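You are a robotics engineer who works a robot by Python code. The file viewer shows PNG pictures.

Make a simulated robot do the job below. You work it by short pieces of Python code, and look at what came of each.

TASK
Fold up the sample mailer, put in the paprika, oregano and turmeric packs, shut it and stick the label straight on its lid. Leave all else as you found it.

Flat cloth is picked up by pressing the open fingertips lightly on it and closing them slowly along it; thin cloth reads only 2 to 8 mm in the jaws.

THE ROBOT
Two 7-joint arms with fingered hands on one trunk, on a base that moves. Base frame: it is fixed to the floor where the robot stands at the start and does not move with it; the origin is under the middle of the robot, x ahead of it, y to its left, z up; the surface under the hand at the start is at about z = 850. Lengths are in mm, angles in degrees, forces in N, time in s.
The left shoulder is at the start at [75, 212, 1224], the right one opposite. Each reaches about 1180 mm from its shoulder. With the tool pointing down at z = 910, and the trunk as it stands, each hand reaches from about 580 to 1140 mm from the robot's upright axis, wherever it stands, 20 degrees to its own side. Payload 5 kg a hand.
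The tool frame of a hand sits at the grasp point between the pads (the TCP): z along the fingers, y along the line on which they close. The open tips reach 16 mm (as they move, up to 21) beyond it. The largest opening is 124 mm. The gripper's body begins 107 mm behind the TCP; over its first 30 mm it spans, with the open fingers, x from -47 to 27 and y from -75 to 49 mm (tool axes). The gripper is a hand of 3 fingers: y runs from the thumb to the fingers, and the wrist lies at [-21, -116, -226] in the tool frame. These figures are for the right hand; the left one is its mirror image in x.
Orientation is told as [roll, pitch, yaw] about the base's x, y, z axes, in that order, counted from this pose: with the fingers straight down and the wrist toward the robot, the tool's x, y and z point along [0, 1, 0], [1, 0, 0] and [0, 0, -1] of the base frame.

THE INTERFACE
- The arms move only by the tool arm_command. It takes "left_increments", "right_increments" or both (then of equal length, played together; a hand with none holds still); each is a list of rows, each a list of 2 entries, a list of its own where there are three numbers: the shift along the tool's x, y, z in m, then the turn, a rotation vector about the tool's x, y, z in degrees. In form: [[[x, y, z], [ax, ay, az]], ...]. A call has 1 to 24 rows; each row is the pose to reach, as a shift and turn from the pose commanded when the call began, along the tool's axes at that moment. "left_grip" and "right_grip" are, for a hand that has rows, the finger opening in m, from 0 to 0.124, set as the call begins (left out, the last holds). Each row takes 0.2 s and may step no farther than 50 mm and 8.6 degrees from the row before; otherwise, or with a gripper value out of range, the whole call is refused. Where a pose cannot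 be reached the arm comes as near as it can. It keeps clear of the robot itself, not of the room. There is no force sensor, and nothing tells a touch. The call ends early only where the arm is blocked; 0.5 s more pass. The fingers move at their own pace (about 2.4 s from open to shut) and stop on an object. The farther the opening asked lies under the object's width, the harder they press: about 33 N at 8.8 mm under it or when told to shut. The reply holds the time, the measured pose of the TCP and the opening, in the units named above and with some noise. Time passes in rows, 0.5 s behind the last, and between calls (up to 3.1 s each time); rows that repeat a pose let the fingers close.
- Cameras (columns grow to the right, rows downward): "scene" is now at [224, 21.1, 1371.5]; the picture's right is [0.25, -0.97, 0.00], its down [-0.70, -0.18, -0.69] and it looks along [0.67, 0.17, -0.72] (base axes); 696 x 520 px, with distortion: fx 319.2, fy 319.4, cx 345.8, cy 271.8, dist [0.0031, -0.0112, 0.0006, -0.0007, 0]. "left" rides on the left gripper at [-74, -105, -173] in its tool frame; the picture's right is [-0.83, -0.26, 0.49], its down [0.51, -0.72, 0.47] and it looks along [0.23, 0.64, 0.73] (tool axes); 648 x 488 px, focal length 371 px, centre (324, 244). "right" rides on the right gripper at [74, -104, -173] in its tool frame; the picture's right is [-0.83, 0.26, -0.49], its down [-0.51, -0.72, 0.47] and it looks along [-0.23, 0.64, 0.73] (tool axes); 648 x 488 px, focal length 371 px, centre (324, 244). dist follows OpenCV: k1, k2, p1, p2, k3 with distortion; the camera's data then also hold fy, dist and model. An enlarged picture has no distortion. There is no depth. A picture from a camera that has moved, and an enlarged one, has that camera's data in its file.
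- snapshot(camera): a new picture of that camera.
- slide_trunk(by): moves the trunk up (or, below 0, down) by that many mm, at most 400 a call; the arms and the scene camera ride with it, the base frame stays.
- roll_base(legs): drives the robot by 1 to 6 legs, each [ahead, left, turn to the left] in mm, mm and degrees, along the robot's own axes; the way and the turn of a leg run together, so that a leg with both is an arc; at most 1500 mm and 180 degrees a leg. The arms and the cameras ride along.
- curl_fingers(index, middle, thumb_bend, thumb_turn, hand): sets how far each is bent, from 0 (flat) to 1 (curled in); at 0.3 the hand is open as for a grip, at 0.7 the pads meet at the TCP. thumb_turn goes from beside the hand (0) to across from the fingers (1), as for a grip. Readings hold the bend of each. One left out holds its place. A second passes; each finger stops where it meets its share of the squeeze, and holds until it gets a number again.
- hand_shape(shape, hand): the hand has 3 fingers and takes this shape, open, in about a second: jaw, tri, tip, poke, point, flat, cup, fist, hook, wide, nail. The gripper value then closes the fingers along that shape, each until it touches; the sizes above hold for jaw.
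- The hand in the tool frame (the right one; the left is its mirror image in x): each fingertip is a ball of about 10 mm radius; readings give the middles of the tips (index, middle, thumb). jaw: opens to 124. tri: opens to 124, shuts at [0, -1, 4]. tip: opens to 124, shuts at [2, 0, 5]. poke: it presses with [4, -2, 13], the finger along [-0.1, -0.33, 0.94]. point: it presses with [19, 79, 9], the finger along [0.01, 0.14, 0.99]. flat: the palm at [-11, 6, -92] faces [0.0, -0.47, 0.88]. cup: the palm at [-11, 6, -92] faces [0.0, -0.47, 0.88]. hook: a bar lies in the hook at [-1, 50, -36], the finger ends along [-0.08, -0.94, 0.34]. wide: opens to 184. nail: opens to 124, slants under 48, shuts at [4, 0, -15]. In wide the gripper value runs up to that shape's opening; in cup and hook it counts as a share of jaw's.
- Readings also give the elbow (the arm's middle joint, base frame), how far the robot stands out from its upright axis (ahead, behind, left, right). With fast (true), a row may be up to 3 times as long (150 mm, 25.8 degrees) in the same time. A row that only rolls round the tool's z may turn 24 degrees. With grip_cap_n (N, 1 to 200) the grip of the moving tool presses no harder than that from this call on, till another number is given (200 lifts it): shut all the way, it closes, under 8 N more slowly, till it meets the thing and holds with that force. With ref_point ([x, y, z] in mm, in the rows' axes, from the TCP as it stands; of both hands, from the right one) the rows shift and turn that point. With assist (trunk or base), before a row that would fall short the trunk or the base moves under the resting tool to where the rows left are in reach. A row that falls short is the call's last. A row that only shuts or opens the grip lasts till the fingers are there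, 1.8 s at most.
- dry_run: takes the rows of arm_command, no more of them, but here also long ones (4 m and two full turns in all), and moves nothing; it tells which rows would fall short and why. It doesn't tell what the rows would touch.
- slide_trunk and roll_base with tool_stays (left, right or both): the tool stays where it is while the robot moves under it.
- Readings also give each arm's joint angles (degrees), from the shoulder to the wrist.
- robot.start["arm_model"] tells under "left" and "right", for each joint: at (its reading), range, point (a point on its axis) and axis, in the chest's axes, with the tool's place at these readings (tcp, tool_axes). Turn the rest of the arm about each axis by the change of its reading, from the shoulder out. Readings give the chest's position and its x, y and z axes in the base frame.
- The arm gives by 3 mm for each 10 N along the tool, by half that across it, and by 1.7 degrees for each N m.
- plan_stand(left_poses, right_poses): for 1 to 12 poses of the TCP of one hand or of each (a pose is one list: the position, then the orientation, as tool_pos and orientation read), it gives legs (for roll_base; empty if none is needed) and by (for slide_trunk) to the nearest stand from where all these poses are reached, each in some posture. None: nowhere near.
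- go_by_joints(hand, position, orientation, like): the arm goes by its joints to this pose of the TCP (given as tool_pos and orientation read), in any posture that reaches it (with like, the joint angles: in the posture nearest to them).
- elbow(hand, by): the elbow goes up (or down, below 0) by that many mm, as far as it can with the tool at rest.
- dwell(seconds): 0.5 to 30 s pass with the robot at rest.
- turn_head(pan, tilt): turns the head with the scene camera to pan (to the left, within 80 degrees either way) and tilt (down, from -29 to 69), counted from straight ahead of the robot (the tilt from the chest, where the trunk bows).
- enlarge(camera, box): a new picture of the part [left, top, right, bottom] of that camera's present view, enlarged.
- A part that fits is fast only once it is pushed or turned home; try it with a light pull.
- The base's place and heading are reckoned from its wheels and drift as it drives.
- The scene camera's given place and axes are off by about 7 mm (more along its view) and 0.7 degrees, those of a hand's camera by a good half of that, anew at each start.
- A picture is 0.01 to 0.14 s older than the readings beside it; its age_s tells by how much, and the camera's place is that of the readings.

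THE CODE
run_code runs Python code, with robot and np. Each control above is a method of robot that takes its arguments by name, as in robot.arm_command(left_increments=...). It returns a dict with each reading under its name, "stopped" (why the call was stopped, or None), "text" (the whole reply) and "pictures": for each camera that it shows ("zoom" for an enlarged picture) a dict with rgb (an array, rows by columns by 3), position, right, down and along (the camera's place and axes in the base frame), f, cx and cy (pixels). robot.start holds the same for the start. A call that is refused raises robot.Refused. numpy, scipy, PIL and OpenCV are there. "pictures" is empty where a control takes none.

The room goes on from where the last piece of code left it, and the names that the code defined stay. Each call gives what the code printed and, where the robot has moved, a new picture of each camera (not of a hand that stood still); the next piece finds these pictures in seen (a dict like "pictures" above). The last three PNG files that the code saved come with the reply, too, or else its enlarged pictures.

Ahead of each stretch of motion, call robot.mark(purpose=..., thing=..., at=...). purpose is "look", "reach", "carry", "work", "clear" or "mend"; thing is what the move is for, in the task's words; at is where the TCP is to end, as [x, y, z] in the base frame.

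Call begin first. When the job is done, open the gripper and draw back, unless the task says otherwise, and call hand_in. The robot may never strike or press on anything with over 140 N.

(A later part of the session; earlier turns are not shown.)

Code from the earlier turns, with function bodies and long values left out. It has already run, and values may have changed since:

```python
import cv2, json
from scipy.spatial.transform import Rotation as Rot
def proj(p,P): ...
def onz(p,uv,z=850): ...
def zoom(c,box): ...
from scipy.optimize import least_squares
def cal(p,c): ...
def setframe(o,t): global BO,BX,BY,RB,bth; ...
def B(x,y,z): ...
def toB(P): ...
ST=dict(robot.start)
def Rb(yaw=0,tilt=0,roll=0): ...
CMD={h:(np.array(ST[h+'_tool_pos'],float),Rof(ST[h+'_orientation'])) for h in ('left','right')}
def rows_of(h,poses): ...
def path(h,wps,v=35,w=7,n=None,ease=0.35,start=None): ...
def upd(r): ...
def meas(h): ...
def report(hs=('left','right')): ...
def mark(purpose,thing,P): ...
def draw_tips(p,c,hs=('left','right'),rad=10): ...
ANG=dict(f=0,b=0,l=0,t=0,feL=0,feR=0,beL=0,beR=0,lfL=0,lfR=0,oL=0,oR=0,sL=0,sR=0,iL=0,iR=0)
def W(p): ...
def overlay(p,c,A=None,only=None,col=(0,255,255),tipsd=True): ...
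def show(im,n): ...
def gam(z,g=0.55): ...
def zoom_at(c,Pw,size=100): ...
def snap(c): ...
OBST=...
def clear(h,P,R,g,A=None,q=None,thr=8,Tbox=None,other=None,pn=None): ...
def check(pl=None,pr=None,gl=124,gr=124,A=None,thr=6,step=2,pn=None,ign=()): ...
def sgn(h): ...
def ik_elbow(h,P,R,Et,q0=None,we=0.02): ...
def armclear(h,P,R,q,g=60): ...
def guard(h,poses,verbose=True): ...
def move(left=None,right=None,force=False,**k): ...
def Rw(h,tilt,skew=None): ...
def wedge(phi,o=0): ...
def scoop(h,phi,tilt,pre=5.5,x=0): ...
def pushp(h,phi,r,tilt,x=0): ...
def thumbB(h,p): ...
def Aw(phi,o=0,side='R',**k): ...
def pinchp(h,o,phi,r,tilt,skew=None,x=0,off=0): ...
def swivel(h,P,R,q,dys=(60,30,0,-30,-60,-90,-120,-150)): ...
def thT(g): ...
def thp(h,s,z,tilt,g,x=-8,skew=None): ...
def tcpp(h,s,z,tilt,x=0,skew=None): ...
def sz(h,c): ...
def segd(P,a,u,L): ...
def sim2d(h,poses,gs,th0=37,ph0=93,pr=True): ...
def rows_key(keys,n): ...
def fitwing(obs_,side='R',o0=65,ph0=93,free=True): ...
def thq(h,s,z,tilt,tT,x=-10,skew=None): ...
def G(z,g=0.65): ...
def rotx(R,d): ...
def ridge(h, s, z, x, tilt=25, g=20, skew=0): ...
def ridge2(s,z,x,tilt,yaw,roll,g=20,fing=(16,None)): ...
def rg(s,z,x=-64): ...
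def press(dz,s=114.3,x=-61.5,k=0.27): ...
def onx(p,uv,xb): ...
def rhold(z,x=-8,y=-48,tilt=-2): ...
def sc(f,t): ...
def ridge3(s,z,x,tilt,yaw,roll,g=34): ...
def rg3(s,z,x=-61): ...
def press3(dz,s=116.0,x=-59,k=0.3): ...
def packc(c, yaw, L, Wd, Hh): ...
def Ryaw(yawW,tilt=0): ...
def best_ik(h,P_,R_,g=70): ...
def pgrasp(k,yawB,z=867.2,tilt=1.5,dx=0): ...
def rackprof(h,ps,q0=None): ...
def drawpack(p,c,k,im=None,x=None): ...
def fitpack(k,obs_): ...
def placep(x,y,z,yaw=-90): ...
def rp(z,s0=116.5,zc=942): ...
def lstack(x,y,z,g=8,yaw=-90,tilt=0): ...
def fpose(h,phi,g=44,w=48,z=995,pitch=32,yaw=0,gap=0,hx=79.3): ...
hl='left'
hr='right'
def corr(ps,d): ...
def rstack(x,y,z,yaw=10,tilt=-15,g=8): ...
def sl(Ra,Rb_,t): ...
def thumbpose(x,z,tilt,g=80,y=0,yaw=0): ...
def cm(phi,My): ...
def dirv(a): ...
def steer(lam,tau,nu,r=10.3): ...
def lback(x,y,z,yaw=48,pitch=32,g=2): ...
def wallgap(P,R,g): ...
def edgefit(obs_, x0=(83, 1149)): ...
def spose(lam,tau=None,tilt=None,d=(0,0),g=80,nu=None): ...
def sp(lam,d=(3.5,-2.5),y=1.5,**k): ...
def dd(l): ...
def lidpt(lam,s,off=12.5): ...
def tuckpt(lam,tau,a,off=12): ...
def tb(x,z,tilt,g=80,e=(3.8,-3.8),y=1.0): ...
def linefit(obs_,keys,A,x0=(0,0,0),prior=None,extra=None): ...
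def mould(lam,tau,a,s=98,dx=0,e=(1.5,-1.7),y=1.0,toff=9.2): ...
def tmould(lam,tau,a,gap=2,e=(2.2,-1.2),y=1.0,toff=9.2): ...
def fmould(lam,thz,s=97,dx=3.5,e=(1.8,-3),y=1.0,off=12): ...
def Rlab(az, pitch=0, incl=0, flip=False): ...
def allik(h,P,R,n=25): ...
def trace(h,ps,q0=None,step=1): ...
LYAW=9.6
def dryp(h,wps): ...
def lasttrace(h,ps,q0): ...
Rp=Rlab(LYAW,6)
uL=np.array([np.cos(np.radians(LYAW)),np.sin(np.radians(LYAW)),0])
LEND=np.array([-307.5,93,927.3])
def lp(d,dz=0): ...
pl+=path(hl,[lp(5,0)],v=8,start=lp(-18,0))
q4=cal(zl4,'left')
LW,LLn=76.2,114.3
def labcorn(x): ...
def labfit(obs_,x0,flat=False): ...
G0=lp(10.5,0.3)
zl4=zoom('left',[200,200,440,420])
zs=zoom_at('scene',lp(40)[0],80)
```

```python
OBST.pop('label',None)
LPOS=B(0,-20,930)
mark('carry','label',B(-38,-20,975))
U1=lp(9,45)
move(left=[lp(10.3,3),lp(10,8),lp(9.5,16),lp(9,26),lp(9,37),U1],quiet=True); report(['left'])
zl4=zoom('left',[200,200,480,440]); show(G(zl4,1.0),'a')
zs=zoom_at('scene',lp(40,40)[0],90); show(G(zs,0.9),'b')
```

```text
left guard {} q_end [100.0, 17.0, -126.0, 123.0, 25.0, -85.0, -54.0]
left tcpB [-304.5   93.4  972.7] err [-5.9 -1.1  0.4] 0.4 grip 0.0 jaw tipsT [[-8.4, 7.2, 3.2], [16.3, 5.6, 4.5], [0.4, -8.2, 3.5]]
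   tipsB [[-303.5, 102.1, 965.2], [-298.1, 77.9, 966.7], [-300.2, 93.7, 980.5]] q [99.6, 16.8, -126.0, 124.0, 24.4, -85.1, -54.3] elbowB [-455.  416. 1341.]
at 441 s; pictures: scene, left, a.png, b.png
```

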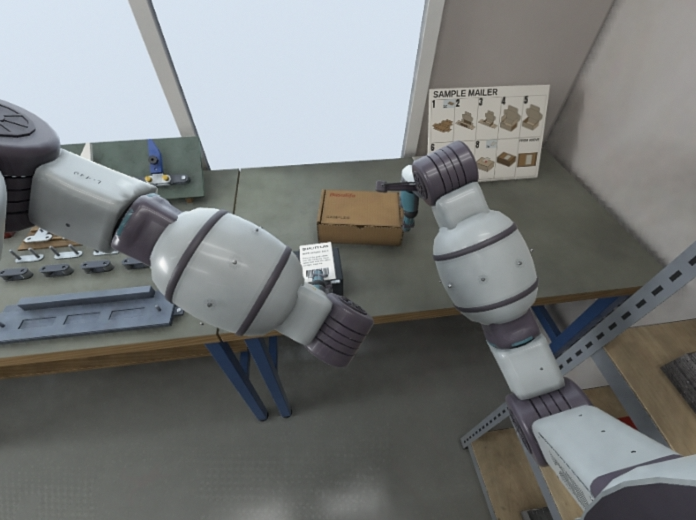

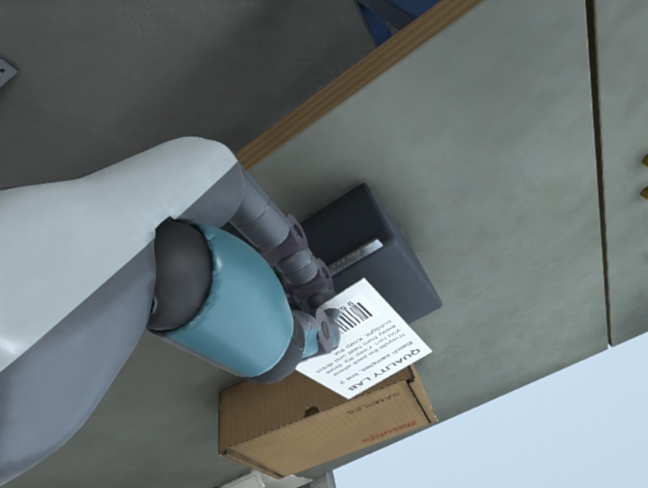

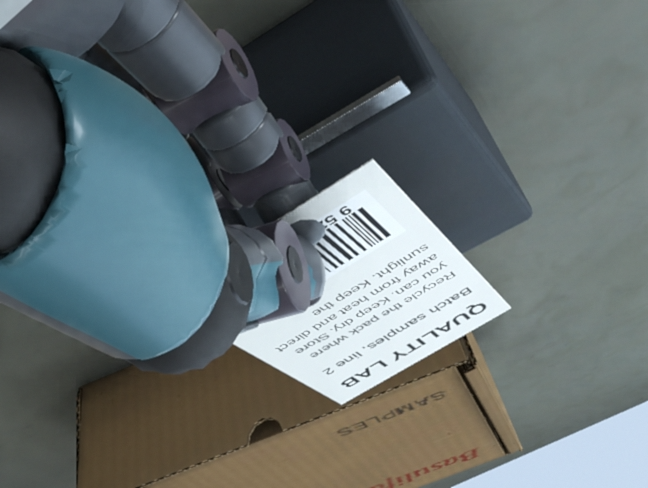

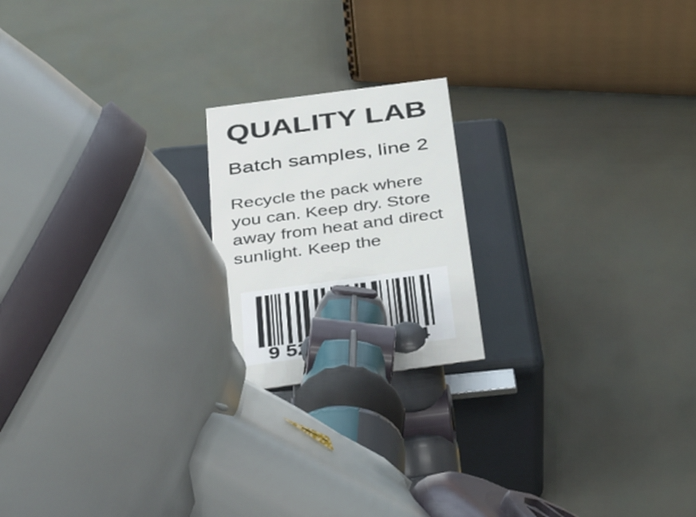

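```python
q4=cal(zl4,'left'); qs_=cal(zs,'scene')
obl=[(q4,0,(373,159)),(q4,1,(511,308)),(q4,2,(341,405))]; obs=[(qs_,1,(206,108)),(qs_,2,(446,78)),(qs_,3,(484,359))]
x=labfit(obl,[-311,93,972,9.6,0,0]); x=labfit(obl+obs,[-311,93,972,9.6,0,0])
Pm,Rm_=meas(hl); RL=RB@Rot.from_euler('xyz',[x[5],x[4],x[3]],degrees=True).as_matrix()
LT_R=Rm_.T@RL; LT_P=Rm_.T@(B(*x[:3])-Pm); print(LT_P.round(1),LT_R.round(3))
def lplace(xf,y,zf,incl,yaw=0,roll=0):
    RL=RB@Rot.from_euler('xyz',[roll,incl,yaw],degrees=True).as_matrix(); R=RL@LT_R.T
    return (B(xf,y,zf)-RL[:,0]*LLn-R@LT_P,R)
for incl in (14,17,20,23,26):
    P,R=lplace(57,-20,929.5,incl)
    print(incl,toB(P).round(0),[{k:v for k,v in clear(hl,P,R,g,A=ANG,thr=14).items()} for g in (-6,10)])
```

```text
label [-311.3, 93.9, 974.0, 9.2, 0.1, -3.7] res [0.0, 0.0, 0.0]
label [-316.4, 94.2, 977.3, 9.1, 0.8, -3.3] res [0.4, 0.3, 1.3, 1.0, 0.4, 0.5]
[ -2.7  -3.4 -12. ] [[-0.001 -0.998 -0.056]
 [-0.093  0.056 -0.994]
 [ 0.996  0.004 -0.093]]
14 [-44. -22. 950.] [{'index_tip/f': 13.0, 'middle/f': -12.0, 'middle_tip/f': 9.0, 'index/f': -9.0, 'index_tip/l': -6.0, 'middle/l': -9.0, 'middle_tip/l': -11.0, 'index/l': -9.0, 'index_tip/t': 1.0, 'middle/t': -10.0, 'middle_tip/t': -3.0, 'index/t': -9.0}, {'index_tip/f': 11.0, 'middle/f': -11.0, 'middle_tip/f': 6.0, 'index/f': -10.0, 'index_tip/l': -10.0, 'middle/l': -6.0, 'middle_tip/l': -9.0, 'index/l': -11.0, 'index_tip/t': -1.0, 'middle/t': -12.0, 'middle_tip/t': -5.0, 'index/t': -9.0}]
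17 [-42. -22. 955.] [{'middle_tip/f': 9.0, 'middle/f': -11.0, 'index/f': -4.0, 'index_tip/l': -0.0, 'middle/l': -10.0, 'middle_tip/l': -8.0, 'index/l': -2.0, 'index_tip/t': 4.0, 'middle/t': -10.0, 'middle_tip/t': -3.0, 'index/t': -3.0}, {'index_tip/f': 12.0, 'middle/f': -11.0, 'middle_tip/f': 7.0, 'index/f': -5.0, 'index_tip/l': -4.0, 'middle/l': -12.0, 'middle_tip/l': -11.0, 'index/l': -5.0, 'index_tip/t': 1.0, 'middle/t': -12.0, 'middle_tip/t': -5.0, 'index/t': -5.0}]
20 [-41. -22. 960.] [{'middle_tip/f': 11.0, 'middle/f': -7.0, 'index/f': 3.0, 'index_tip/l': 6.0, 'middle/l': -4.0, 'middle_tip/l': -1.0, 'index/l': 4.0, 'index_tip/t': 9.0, 'middle/t': -4.0, 'middle_tip/t': 1.0, 'index/t': 4.0}, {'middle_tip/f': 8.0, 'middle/f': -9.0, 'index/f': 2.0, 'index_tip/l': 2.0, 'middle/l': -7.0, 'middle_tip/l': -5.0, 'index/l': 2.0, 'index_tip/t': 5.0, 'middle/t': -8.0, 'middle_tip/t': -3.0, 'index/t': 1.0}]
23 [-39. -22. 965.] [{'middle/f': 1.0, 'index/f': 11.0, 'index_tip/l': 12.0, 'middle/l': 2.0, 'middle_tip/l': 5.0, 'index/l': 11.0, 'middle_tip/t': 6.0, 'middle/t': 2.0, 'index/t': 10.0}, {'middle_tip/f': 11.0, 'middle/f': -2.0, 'index/f': 9.0, 'index_tip/l': 9.0, 'middle/l': 0.0, 'middle_tip/l': 2.0, 'index/l': 8.0, 'index_tip/t': 11.0, 'middle/t': -1.0, 'middle_tip/t': 2.0, 'index/t': 8.0}]
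26 [-37. -22. 970.] [{'middle/f': 8.0, 'middle_tip/l': 11.0, 'middle/l': 9.0, 'middle_tip/t': 12.0, 'middle/t': 8.0}, {'middle/f': 5.0, 'middle_tip/l': 8.0, 'middle/l': 7.0, 'index/l': 14.0, 'middle_tip/t': 8.0, 'middle/t': 6.0}]
at 441 s; pictures: none, as the robot has not moved
```

```python
x=labfit(obl,[-311,93,972,9.6,0,0]); x[4]=0.4; x[5]=-3.5
RL=RB@Rot.from_euler('xyz',[x[5],x[4],x[3]],degrees=True).as_matrix(); LT_R=Rm_.T@RL; LT_P=Rm_.T@(B(*x[:3])-Pm); print(LT_P.round(1))
PT=np.array([19,79,-1.])
def ppose(x,y,z,yaw=45,tilt=8): R=Rb(yaw,tilt); return (B(x,y,z)-R@PT,R)
HV=lplace(57,-20,940,26)
pl=path(hl,[(B(-270,80,1010),sl(CMD[hl][1],HV[1],0.15)),(B(-150,15,1015),sl(CMD[hl][1],HV[1],0.7)),lplace(45,-19,958,26),HV],v=24,w=5)
for yaw,tilt in ((35,8),(45,8),(55,8),(55,15)):
    PR0=ppose(62,-40,985,yaw,tilt); PR1=ppose(47,-20,940,yaw,tilt)
    pr=path(hr,[ppose(20,-85,1020,yaw*0.6,tilt),PR0],v=22,w=5,n=len(pl)-3)
    print(yaw,tilt,len(pl)); check(pl=pl+[lplace(57,-20,929.5,26)]*3,pr=pr+[PR0]*3+path(hr,[PR1],start=PR0,n=3),gl=0,gr=10,A=ANG,step=1,thr=40,ign=('/l','/t','/f','/b','/s','/o','/i','holder')); print(rackprof(hr,pr+[PR1])[::3])
```

```text
label [-311.3, 93.9, 974.0, 9.2, 0.1, -3.7] res [0.0, 0.0, 0.0]
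[-1.6 -0.6 -6.7]
35 8 16
n 19 {'L:wrist/OTHER': (-17.0, 17), 'R:cam/OTHER': (-17.0, 17), 'L:palm/OTHER': (-8.0, 18), 'L:middle_tip/OTHER': (28.0, 18), 'R:index_tip/OTHER': (30.0, 18), 'L:thumb/OTHER': (28.0, 18), 'L:thumb_base/OTHER': (26.0, 18), 'L:thumb_tip/OTHER': (24.0, 18), 'R:thumb/OTHER': (32.0, 18), 'R:thumb_tip/OTHER': (33.0, 18), 'R:index/OTHER': (24.0, 18), 'R:palm/OTHER': (28.0, 18), 'R:wrist/OTHER': (32.0, 18), 'L:middle/OTHER': (37.0, 18), 'L:index_tip/OTHER': (40.0, 18)}
   left [99.0, 1.0, -112.0, 71.0, 74.0, -62.0, -114.0] elbow [-416.  286. 1344.]
   right [44.0, 23.0, -15.0, 82.0, 40.0, -66.0, -14.0] elbow [-517. -321. 1016.]
[(93, -90), (74, -83), (57, -77), (63, -72), (73, -69)]
45 8 16
n 19 {'L:wrist/OTHER': (15.0, 18), 'R:cam/OTHER': (15.0, 18), 'L:palm/OTHER': (25.0, 18), 'L:middle_tip/OTHER': (36.0, 18), 'L:thumb/OTHER': (39.0, 18), 'L:thumb_tip/OTHER': (33.0, 18), 'R:index_tip/OTHER': (39.0, 18), 'R:palm/OTHER': (39.0, 18), 'R:index/OTHER': (33.0, 18)}
   left [99.0, 1.0, -112.0, 71.0, 74.0, -62.0, -114.0] elbow [-416.  286. 1344.]
   right [47.0, 24.0, -15.0, 76.0, 50.0, -67.0, -28.0] elbow [-498. -322. 1033.]
[(91, -90), (69, -82), (49, -76), (54, -72), (70, -70)]
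55 8 16
n 19 {'R:forearm/rack': (39.0, 7)}
   left [99.0, 1.0, -112.0, 71.0, 74.0, -62.0, -114.0] elbow [-416.  286. 1344.]
   right [51.0, 23.0, -15.0, 68.0, 58.0, -70.0, -42.0] elbow [-475. -315. 1054.]
[(90, -89), (63, -81), (41, -75), (51, -72), (73, -73)]
55 15 16
n 19 {'R:forearm/rack': (29.0, 7)}
   left [99.0, 1.0, -112.0, 71.0, 74.0, -62.0, -114.0] elbow [-416.  286. 1344.]
   right [48.0, 25.0, -14.0, 68.0, 64.0, -64.0, -47.0] elbow [-492. -327. 1042.]
[(90, -88), (60, -77), (33, -67), (39, -64), (63, -67)]
at 441 s; pictures: none, as the robot has not moved
```

```python
PR0=ppose(66,-32,975,48,4); PR1=ppose(47,-22,940,48,4)
pr=path(hr,[ppose(70,-50,1025,4,6),ppose(90,-35,1005,24,4),PR0],v=24,w=5.5,n=16)
pl=path(hl,[(B(-275,82,1008),sl(CMD[hl][1],HV[1],0.15)),(B(-155,18,1012),sl(CMD[hl][1],HV[1],0.7)),lplace(42,-19,958,26),HV],v=24,w=5,n=20)
check(pl=pl+[lplace(57,-20,929.5,26)]*3,pr=pr+[PR0]*4+path(hr,[PR1],start=PR0,n=3),gl=0,gr=10,A=ANG,step=1,thr=40,ign=('/l','/t','/f','/b','/s','/o','/i')); print(rackprof(hr,pr+[PR1]))
print(robot.dry_run(left_increments=rows_of(hl,pl),right_increments=rows_of(hr,pr+[PR1]*4))['text'][:120])
# label corners and the right finger along the way
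for i in range(0,20,2):
    P,R=pl[i]; e=P+R@LT_P+(R@LT_R)[:,0]*LLn; Pr,Rr=pr[min(i,15)]; print(i,toB(e).round(0),toB(Pr+Rr@PT).round(0))
```

```text
n 23 {'L:index_tip/holder': (33.0, 0), 'L:middle/holder': (28.0, 0), 'L:middle_tip/holder': (29.0, 0), 'L:index/holder': (32.0, 0), 'L:wrist/OTHER': (17.0, 22), 'R:cam/OTHER': (17.0, 22), 'L:palm/OTHER': (31.0, 22), 'L:middle_tip/OTHER': (40.0, 22), 'L:thumb_tip/OTHER': (37.0, 22), 'R:index/OTHER': (37.0, 22)}
   left [100.0, 1.0, -112.0, 71.0, 74.0, -62.0, -114.0] elbow [-416.  285. 1345.]
   right [50.0, 23.0, -15.0, 73.0, 50.0, -72.0, -31.0] elbow [-481. -313. 1047.]
[(100, -90), (103, -89), (107, -88), (111, -86), (116, -85), (121, -83), (123, -81), (115, -79), (109, -77), (104, -75), (99, -74), (94, -73), (90, -73), (87, -73), (85, -73), (84, -74), (87, -72)]
every row is in reach
left fingertips at the last pose, as now bent (base frame): [[703.0, 138.0, 979.0], [706.0, 114.0,
0 [-187.  110.  980.] [ -41.  -89. 1032.]
2 [-173.  101.  997.] [  -7.  -77. 1030.]
4 [-149.   86.  998.] [  33.  -63. 1027.]
6 [-119.   68.  992.] [  72.  -49. 1023.]
8 [-89.  48. 986.] [  83.  -40. 1013.]
10 [-58.  28. 981.] [  88.  -34. 1001.]
12 [-27.  13. 974.] [ 79. -32. 989.]
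14 [  3.  -1. 967.] [ 70. -32. 979.]
16 [ 30. -14. 961.] [ 66. -32. 975.]
18 [ 50. -20. 948.] [ 66. -32. 975.]
at 441 s; pictures: scene
```

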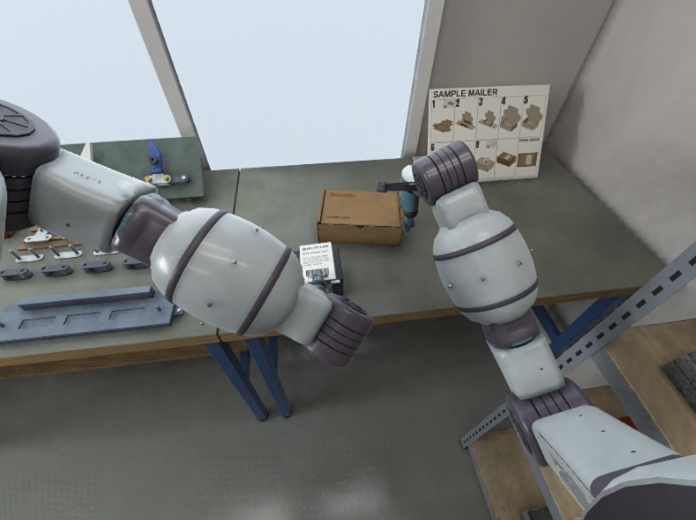

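```python
upd(robot.hand_shape(shape='point',hand='right')); print(ST['right_fingertips'])
move(left=pl,right=pr,quiet=True); report()
def drawlab(z,c,cor,col=(255,0,255)):
    im=overlay(gam(z,0.85),c,ANG,only=['l'],tipsd=False); cv2.polylines(im,[np.round(proj(cal(z,c),W(cor))*8).astype(np.int32)],True,col,1,cv2.LINE_AA,3); return im
def labnow():
    P,R=meas(hl); RL=R@LT_R; return toB(P+R@LT_P+np.array([[0,LW/2,0],[LLn,LW/2,0],[LLn,-LW/2,0],[0,-LW/2,0]])@RL.T)
print(labnow().round(1))
zl5=zoom('left',[180,170,560,456]); show(drawlab(zl5,'left',labnow()),'a')
zr5=snap('right'); show(drawlab(zr5,'right',labnow()),'b')
zs=zoom_at('scene',B(0,-10,940),110); show(drawlab(zs,'scene',labnow()),'c')
```

```text
[[18.1, 81.5, -0.6], [-13.7, -9.8, -63.4], [25.3, 39.7, -33.2]]
left guard {} q_end [100.0, 1.0, -112.0, 72.0, 75.0, -62.0, -114.0]
right guard {} q_end [54.0, 23.0, -15.0, 70.0, 50.0, -74.0, -32.0]
left tcpB [-46.6 -22.5 986.4] err [-6.2 -1.   0.4] 0.3 grip 0.0 jaw tipsT [[-5.2, 6.3, 4.1], [14.0, 7.2, 3.5], [1.5, -7.6, 2.5]]
   tipsB [[-46.3, -17.0, 979.2], [-47.9, -36.1, 977.7], [-40.5, -24.5, 991.4]] q [101.3, 1.2, -112.7, 72.5, 76.0, -61.3, -113.3] elbowB [-418.  289. 1360.]
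right tcpB [  26.1 -101.7  968.8] err [-1.3  1.5  0.3] 0.7 grip 0.3 point tipsT [[19.0, 78.0, 0.5], [-13.5, -9.4, -68.5], [23.0, 36.4, -32.3]]
   tipsB [[64.6, -31.5, 974.5], [26.4, -122.0, 1036.3], [32.0, -61.4, 1004.0]] q [54.0, 23.9, -15.5, 70.4, 51.3, -73.5, -31.2] elbowB [-464. -314. 1068.]
[[-51.9  17.1 990.4]
 [ 50.6  16.8 939.9]
 [ 50.5 -59.4 940.1]
 [-52.  -59.1 990.6]]
at 447 s; pictures: scene, right, left, a.png, b.png, c.png
```

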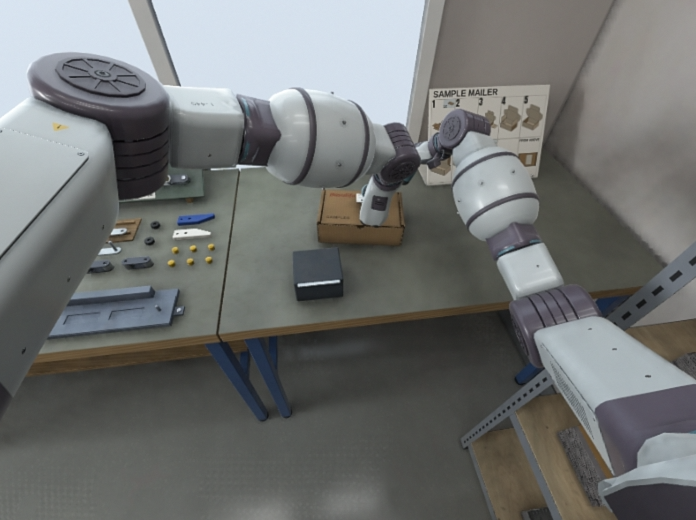

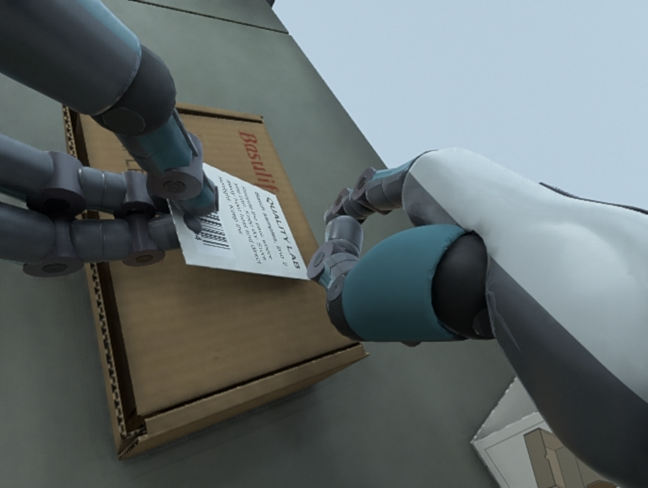

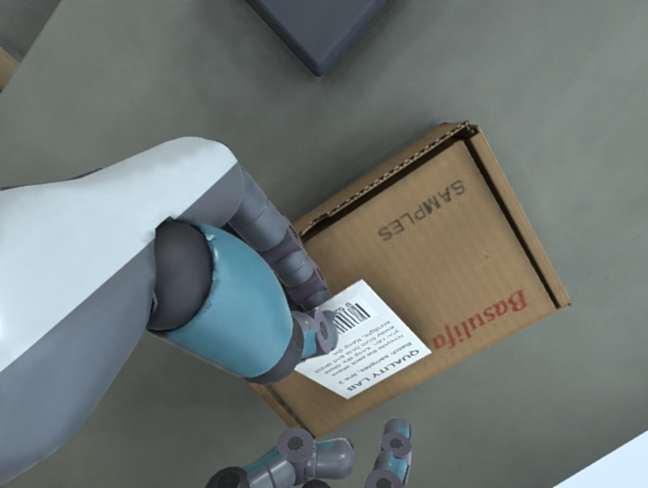

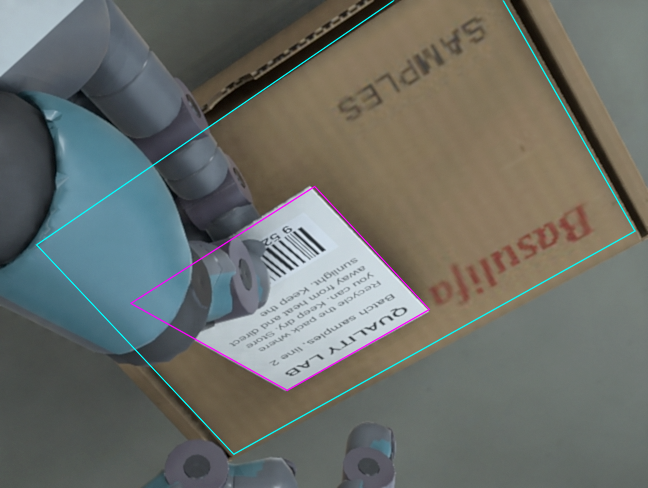

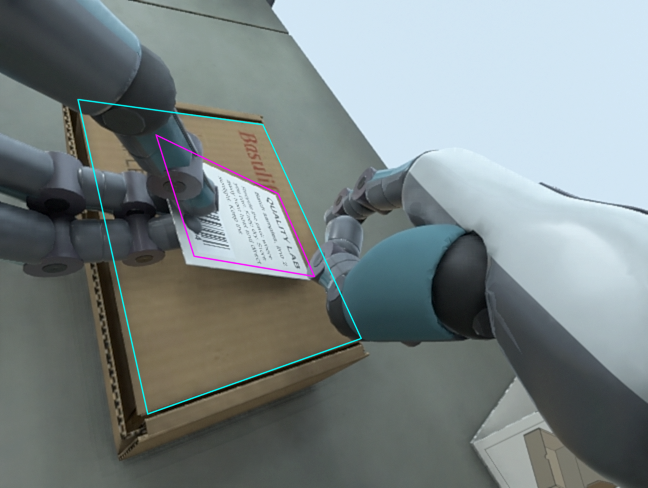

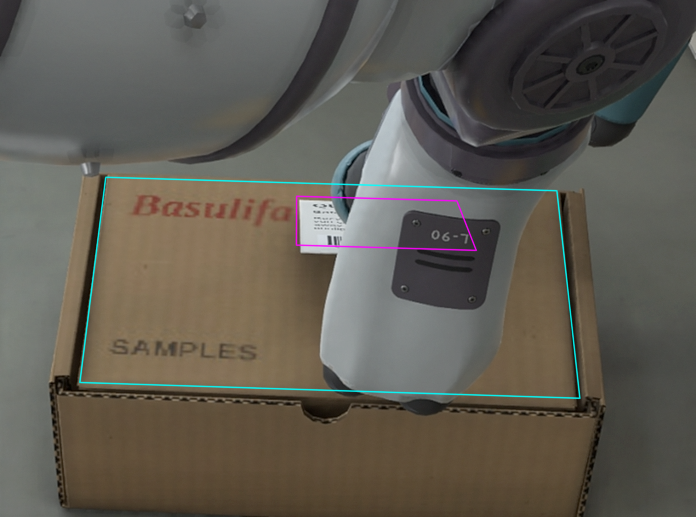

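```python
zrA=zoom('right',[50,85,330,296]); zrB=zoom('right',[110,230,390,441]); zlA=zoom('left',[280,110,600,351]); zlB=zoom('left',[270,260,520,448])
im=np.hstack([G(zrA,0.8),G(zrB,0.8)]); show(im,'a'); show(np.hstack([G(zlA,0.9),G(zlB,0.9)]),'b'); print(zrA['rgb'].shape)
```

```text
(488, 648, 3)
at 447 s; pictures: a.png, b.png
```

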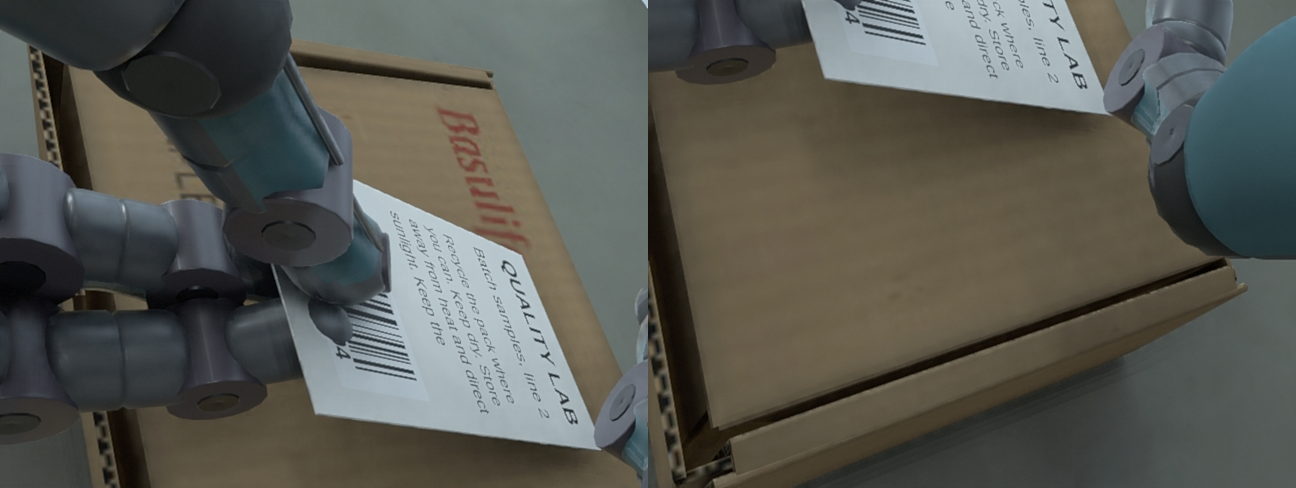

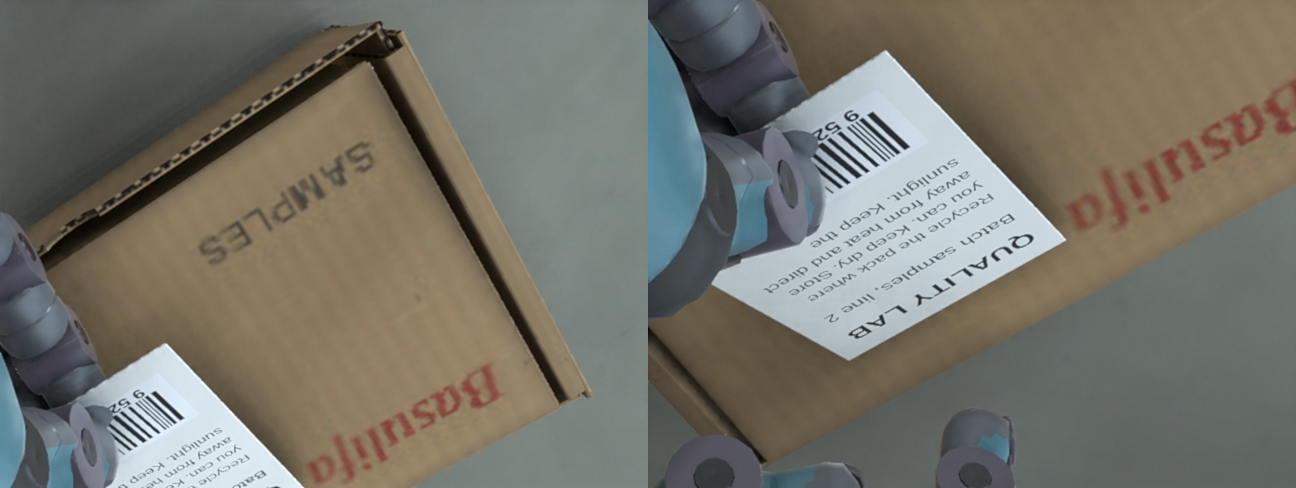

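```python
def lidcorn(x):  # x,y,yaw,z hinge,dip ; back-left, back-right, front-right, front-left
    p=np.array([[76.3,110.4,0],[76.3,-110.4,0],[-76.3,-110.4,-x[4]],[-76.3,110.4,-x[4]]])
    return p@Rot.from_euler('z',x[2],degrees=True).as_matrix().T+[x[0],x[1],x[3]]
def joint(obs_,lab0,flat=False):
    def f(v):
        lid=lidcorn(v[:5]); lab=labcorn(v[5:11]); r=[]
        for z,c,k,i,uv in obs_:
            q=dict(cal(z,c)); d=v[11:17] if c=='left' else v[17:23] if c=='right' else v[23:29]
            Rc=Rot.from_rotvec(np.radians(d[3:])).as_matrix()
            q['position']=q['position']+d[:3]
            for a in ('right','down','along'): q[a]=Rc@q[a]
            X=W((lid if k=='lid' else lab)[i]); r.append((proj(q,X)-uv)*np.linalg.norm(X-q['position'])/q['f']/0.6)
        pr_=np.array([2,2,2,.4,.4,.4]); r+= [v[11:17]/pr_,v[17:23]/pr_,v[23:29]/pr_,[(v[3]-929.8)/1.0,(v[4]-2)/3]]
        if flat: r.append([(v[7]-(v[3]-v[4]*0.87+0.3))/0.3,(v[9]+np.degrees(v[4]/152.6))/0.2,v[10]/0.2])
        return np.concatenate(r)
    s=least_squares(f,[0,0,0,929.8,2]+list(lab0)+[0]*18); v=s.x
    print('lid',v[:5].round(1),'label',v[5:11].round(1)); print('res',(0.6*np.hypot(*s.fun[:2*len(obs_)].reshape(-1,2).T)).round(1).tolist(),'cam',v[11:].round(1).tolist())
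    Rl=Rot.from_euler('z',v[2],degrees=True).as_matrix(); rel=(labcorn(v[5:11])-[v[0],v[1],0])@Rl; print('label in lid frame',rel.round(1).tolist(),'yaw',round(v[8]-v[2],2)); return v
ob=[(zrA,'right','lid',0,(496,90)),(zrA,'right','lab',1,(522,255)),(zrA,'right','lab',3,(315,414)),(zrB,'right','lab',2,(460,114)),(zrB,'right','lid',2,(66,429)),(zrB,'right','lid',1,(575,260)),
    (zlA,'left','lid',3,(369,60)),(zlA,'left','lid',0,(560,405)),(zlB,'left','lab',0,(238,51)),(zlB,'left','lab',1,(418,240)),(zlB,'left','lab',2,(202,360)),(zlB,'left','lid',1,(118,462))]
v=joint(ob,[-52,-21,990,0,26,0])
```

```text
lid [ 2.800e+00 -2.200e+00 -8.000e-01  9.296e+02 -2.400e+00] label [-5.360e+01 -2.420e+01  9.898e+02  0.000e+00  2.560e+01  9.000e-01]
res [0.6, 0.4, 0.1, 0.9, 0.6, 0.8, 0.7, 1.1, 0.1, 0.3, 0.5, 0.8] cam [-0.5, -0.7, -1.0, -0.4, -0.0, -0.1, 0.5, 0.7, 1.9, -0.5, -0.4, 0.0, 0.0, 0.0, 0.0, 0.0, 0.0, 0.0]
label in lid frame [[-56.4, 15.4, 990.3], [46.7, 16.9, 940.9], [47.3, -59.3, 939.8], [-55.8, -60.8, 989.2]] yaw 0.85
at 447 s; pictures: none, as the robot has not moved
```

```python
L1=lplace(66.5,-18.8,932,26,yaw=-0.8,roll=-0.9)
PT=np.array([19,78,0.3]); P1=ppose(51,-23,961,48,4)
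move(left=path(hl,[L1],n=4),right=path(hr,[P1],n=4),quiet=True); report()
zrA=zoom('right',[50,85,330,296]); zrB=zoom('right',[110,230,390,441]); zlA=zoom('left',[280,95,600,336]); zlB=zoom('left',[270,260,520,448])
show(np.hstack([G(zrA,0.8),G(zrB,0.8)]),'a'); show(np.hstack([G(zlA,0.9),G(zlB,0.9)]),'b')
```

```text
left guard {} q_end [100.0, 1.0, -113.0, 70.0, 76.0, -60.0, -116.0]
right guard {} q_end [52.0, 24.0, -16.0, 73.0, 50.0, -73.0, -30.0]
left tcpB [-34.9 -20.4 978.4] err [-4.  -1.5  0.4] 0.6 grip 0.0 jaw tipsT [[-9.1, 6.9, 4.0], [16.2, 6.1, 3.7], [-0.4, -8.1, 2.5]]
   tipsB [[-34.8, -11.0, 970.8], [-35.7, -36.3, 970.6], [-28.5, -20.5, 983.9]] q [100.2, 1.0, -112.3, 70.1, 76.3, -60.3, -115.9] elbowB [-419.  286. 1347.]
right tcpB [ 12.6 -90.9 954.6] err [-0.5  2.7 -1.3] 0.6 grip 0.3 point tipsT [[19.0, 78.0, 0.5], [-13.5, -9.4, -68.5], [23.0, 36.4, -32.3]]
   tipsB [[50.2, -20.2, 960.2], [13.2, -111.0, 1022.1], [18.0, -50.5, 989.7]] q [51.8, 23.7, -15.8, 72.8, 50.9, -73.0, -30.4] elbowB [-476. -318. 1057.]
at 449 s; pictures: scene, right, left, a.png, b.png
```

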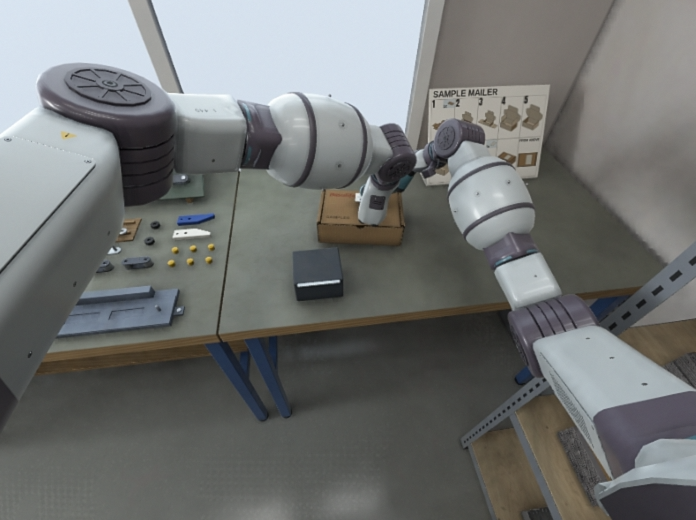

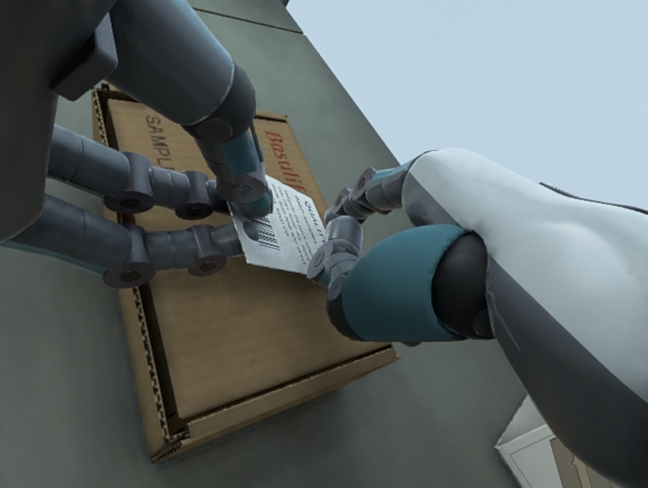

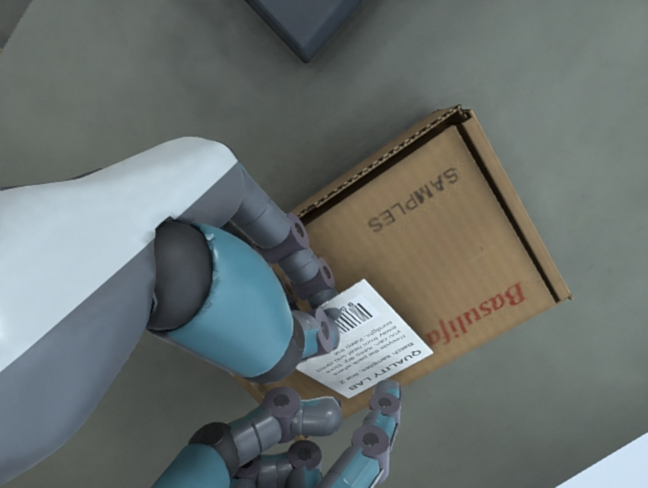

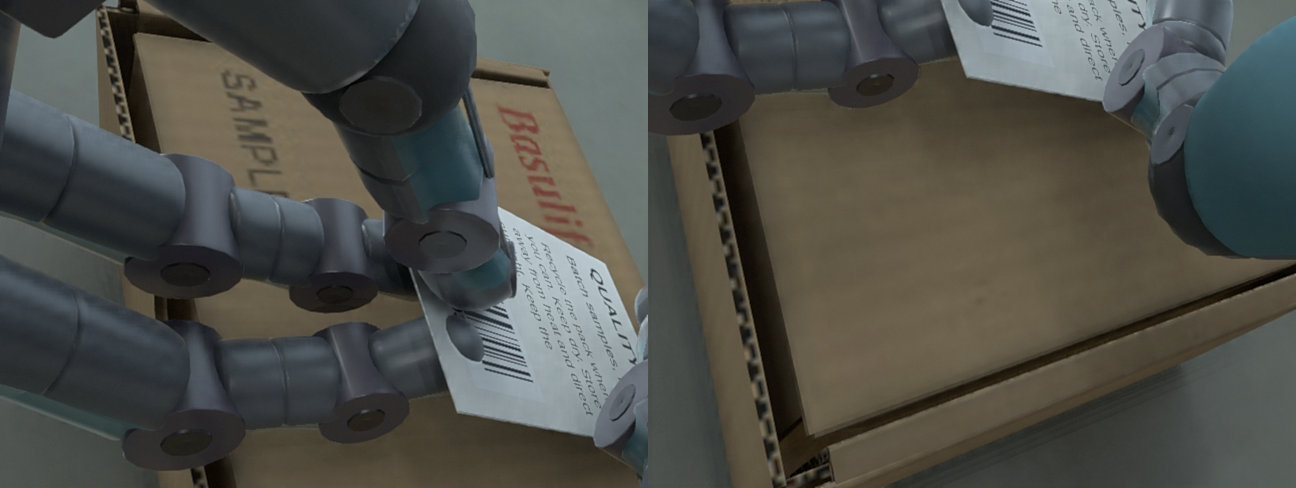

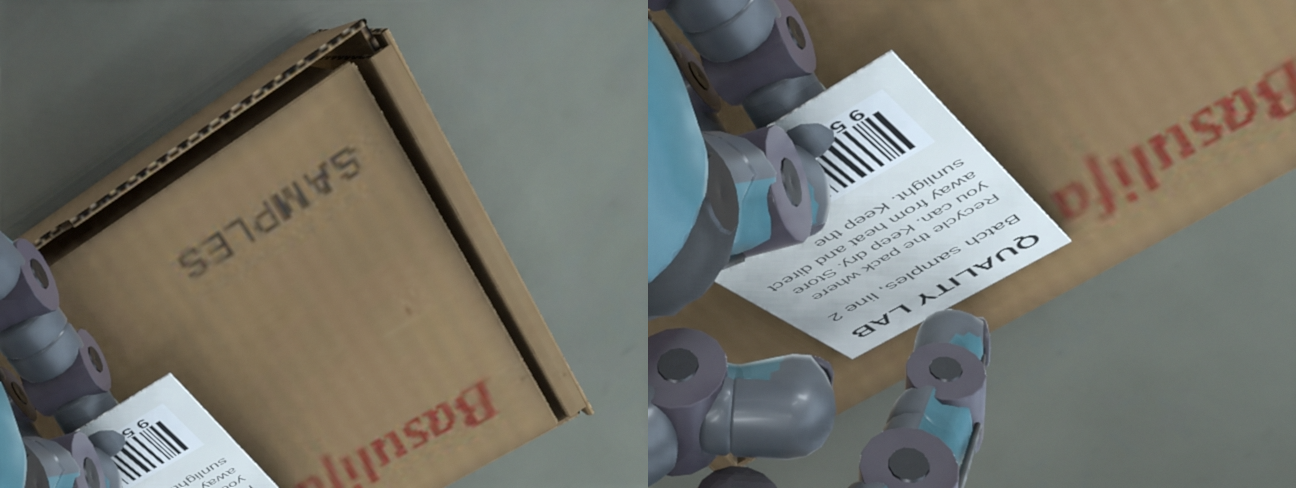

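```python
ob=[(zrA,'right','lid',3,(134,33)),(zrA,'right','lid',0,(553,89)),(zrA,'right','lab',1,(603,264)),(zrA,'right','lab',3,(457,412)),(zrB,'right','lid',2,(159,436)),
    (zlA,'left','lid',3,(353,61)),(zlA,'left','lid',0,(557,422)),(zlB,'left','lab',0,(244,50)),(zlB,'left','lab',1,(423,242)),(zlB,'left','lab',2,(204,358)),(zlB,'left','lid',1,(94,463))]
v=joint(ob,[-42,-21,982,0,26,0])
# far edge against the lid's back edge, straight from the left picture, both taken on the lid's plane
q=cal(zlB,'left'); a,b=[toB(onz(q,uv,931)) for uv in ((423,242),(204,358))]; c,d=[toB(onz(q,uv,929.8)) for uv in ((647,170),(360,325))]
print(a.round(1),b.round(1),np.degrees(np.arctan2(b[0]-a[0],a[1]-b[1])).round(2),c.round(1),d.round(1),np.degrees(np.arctan2(d[0]-c[0],c[1]-d[1])).round(2))
```

```text
lid [ 2.800e+00  3.000e-01 -1.100e+00  9.295e+02  3.400e+00] label [-4.160e+01 -1.950e+01  9.812e+02 -6.000e-01  2.550e+01  1.100e+00]
res [0.7, 0.9, 0.6, 0.3, 0.5, 1.3, 1.7, 0.2, 0.4, 0.2, 1.0] cam [-1.2, -1.4, -1.1, 0.3, -0.1, 0.0, 1.2, 1.4, 2.4, 0.1, 0.1, -0.2, 0.0, 0.0, 0.0, 0.0, 0.0, 0.0]
label in lid frame [[-44.1, 17.4, 981.9], [59.1, 18.5, 932.7], [59.2, -57.7, 931.4], [-44.0, -58.8, 980.5]] yaw 0.57
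[ 65.7  16.9 931. ] [ 63.2 -59.4 931. ] -1.87 [ 82.8  81.  929.8] [ 81.6 -14.1 929.8] -0.7
at 449 s; pictures: none, as the robot has not moved
```

```python
L2=lplace(65,-19.2,929,26,yaw=-0.9,roll=-1.4)
P2=ppose(50.5,-24,944,48,4)
mark('work','label',P2[0])
move(left=path(hl,[L2],n=2),right=[ppose(50.5,-24,z,48,4) for z in (959,955,951,947,944)],quiet=True); report()
zlB=zoom('left',[270,260,520,448]); zrA=zoom('right',[150,130,400,318])
show(np.hstack([G(zrA,0.8),G(zlB,0.9)]),'a')
```

```text
left guard {} q_end [100.0, 1.0, -112.0, 70.0, 76.0, -60.0, -115.0]
right guard {} q_end [51.0, 24.0, -16.0, 72.0, 50.0, -72.0, -31.0]
left tcpB [-36.  -21.2 975.3] err [-3.6 -2.   0.3] 0.4 grip 0.0 jaw tipsT [[-6.9, 7.1, 3.5], [14.9, 5.9, 4.1], [0.6, -6.6, 3.3]]
   tipsB [[-36.5, -14.1, 967.7], [-36.2, -35.9, 967.6], [-29.7, -22.2, 979.1]] q [99.9, 1.2, -112.3, 70.3, 76.0, -59.8, -115.6] elbowB [-416.  287. 1349.]
right tcpB [ 10.9 -93.8 938.7] err [-1.7  0.7 -0.2] 0.6 grip 0.3 point tipsT [[19.0, 78.0, 0.5], [-13.5, -9.4, -68.5], [23.0, 36.4, -32.3]]
   tipsB [[48.4, -23.1, 944.3], [11.5, -114.0, 1006.2], [16.3, -53.4, 973.8]] q [51.0, 23.6, -15.8, 71.9, 51.0, -71.7, -31.4] elbowB [-477. -317. 1051.]
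at 450 s; pictures: scene, right, left, a.png
```

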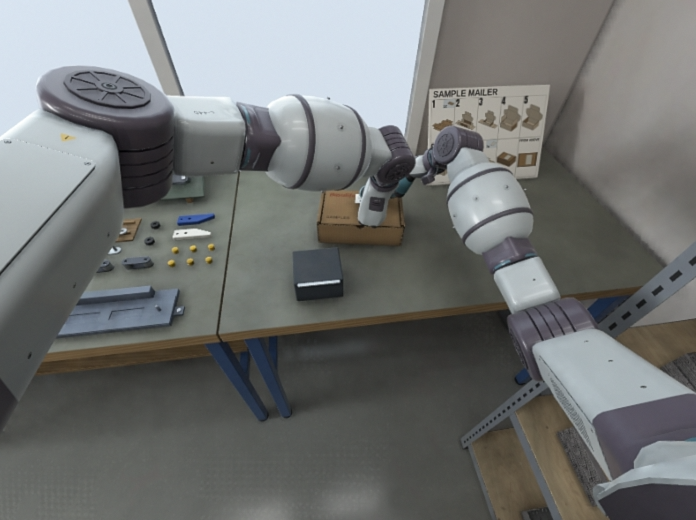

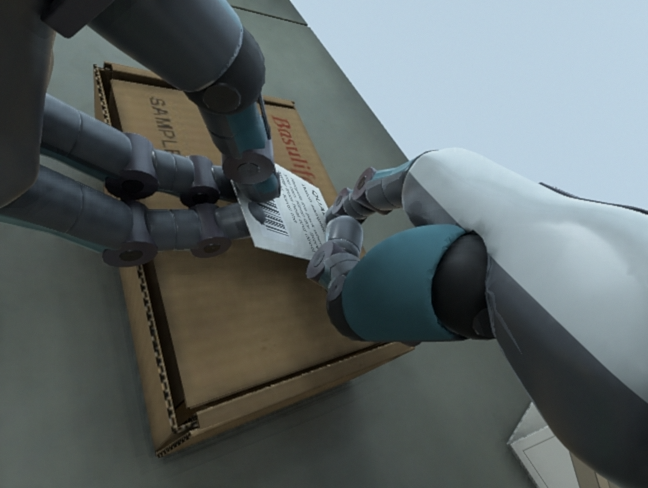

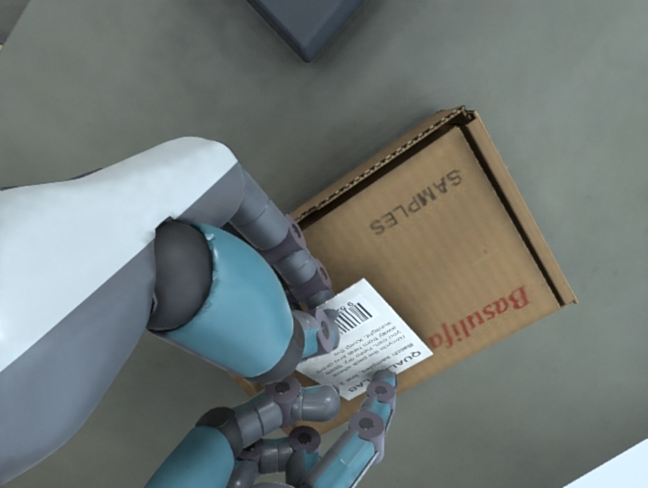

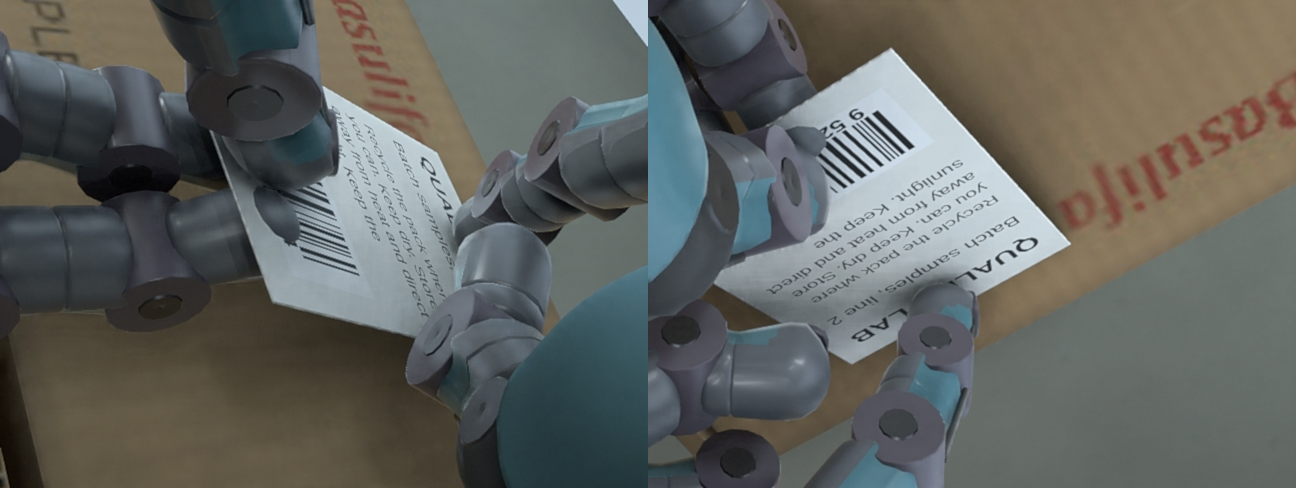

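```python
P3=ppose(50.3,-24,940,48,4)
move(right=[ppose(50.4,-24,942,48,4),P3],quiet=True)
L3=(L2[0]+[0,0,3],L2[1])
move(left=[L2,(L2[0]+[0,0,1.5],L2[1]),L3,L3],lg=11,quiet=True); report()
zlB=zoom('left',[270,260,520,448]); zrA=zoom('right',[150,130,400,318])
show(np.hstack([G(zrA,0.8),G(zlB,0.9)]),'a')
```

```text
right guard {} q_end [51.0, 24.0, -16.0, 72.0, 50.0, -72.0, -31.0]
left guard {} q_end [100.0, 1.0, -112.0, 70.0, 76.0, -60.0, -115.0]
left tcpB [-36.4 -20.5 978. ] err [-4.1 -1.3 -0. ] 0.5 grip 11.7 jaw tipsT [[-8.9, 17.0, 4.4], [15.5, 16.1, 5.2], [0.4, -16.1, 3.5]]
   tipsB [[-41.3, -10.8, 961.6], [-41.2, -35.3, 961.1], [-25.0, -21.7, 989.8]] q [100.0, 1.3, -112.1, 70.5, 76.1, -60.0, -115.6] elbowB [-416.  292. 1349.]
right tcpB [ 11.1 -93.4 937.3] err [-1.2  1.2  2.4] 1.1 grip 0.0 point tipsT [[18.6, 77.2, 1.3], [-13.5, -9.4, -68.5], [23.0, 36.4, -32.3]]
   tipsB [[48.7, -23.6, 942.8], [11.2, -114.0, 1004.6], [16.5, -53.2, 972.8]] q [50.8, 23.5, -15.6, 71.8, 51.2, -71.2, -31.7] elbowB [-478. -314. 1049.]
at 453 s; pictures: scene, left, a.png
```

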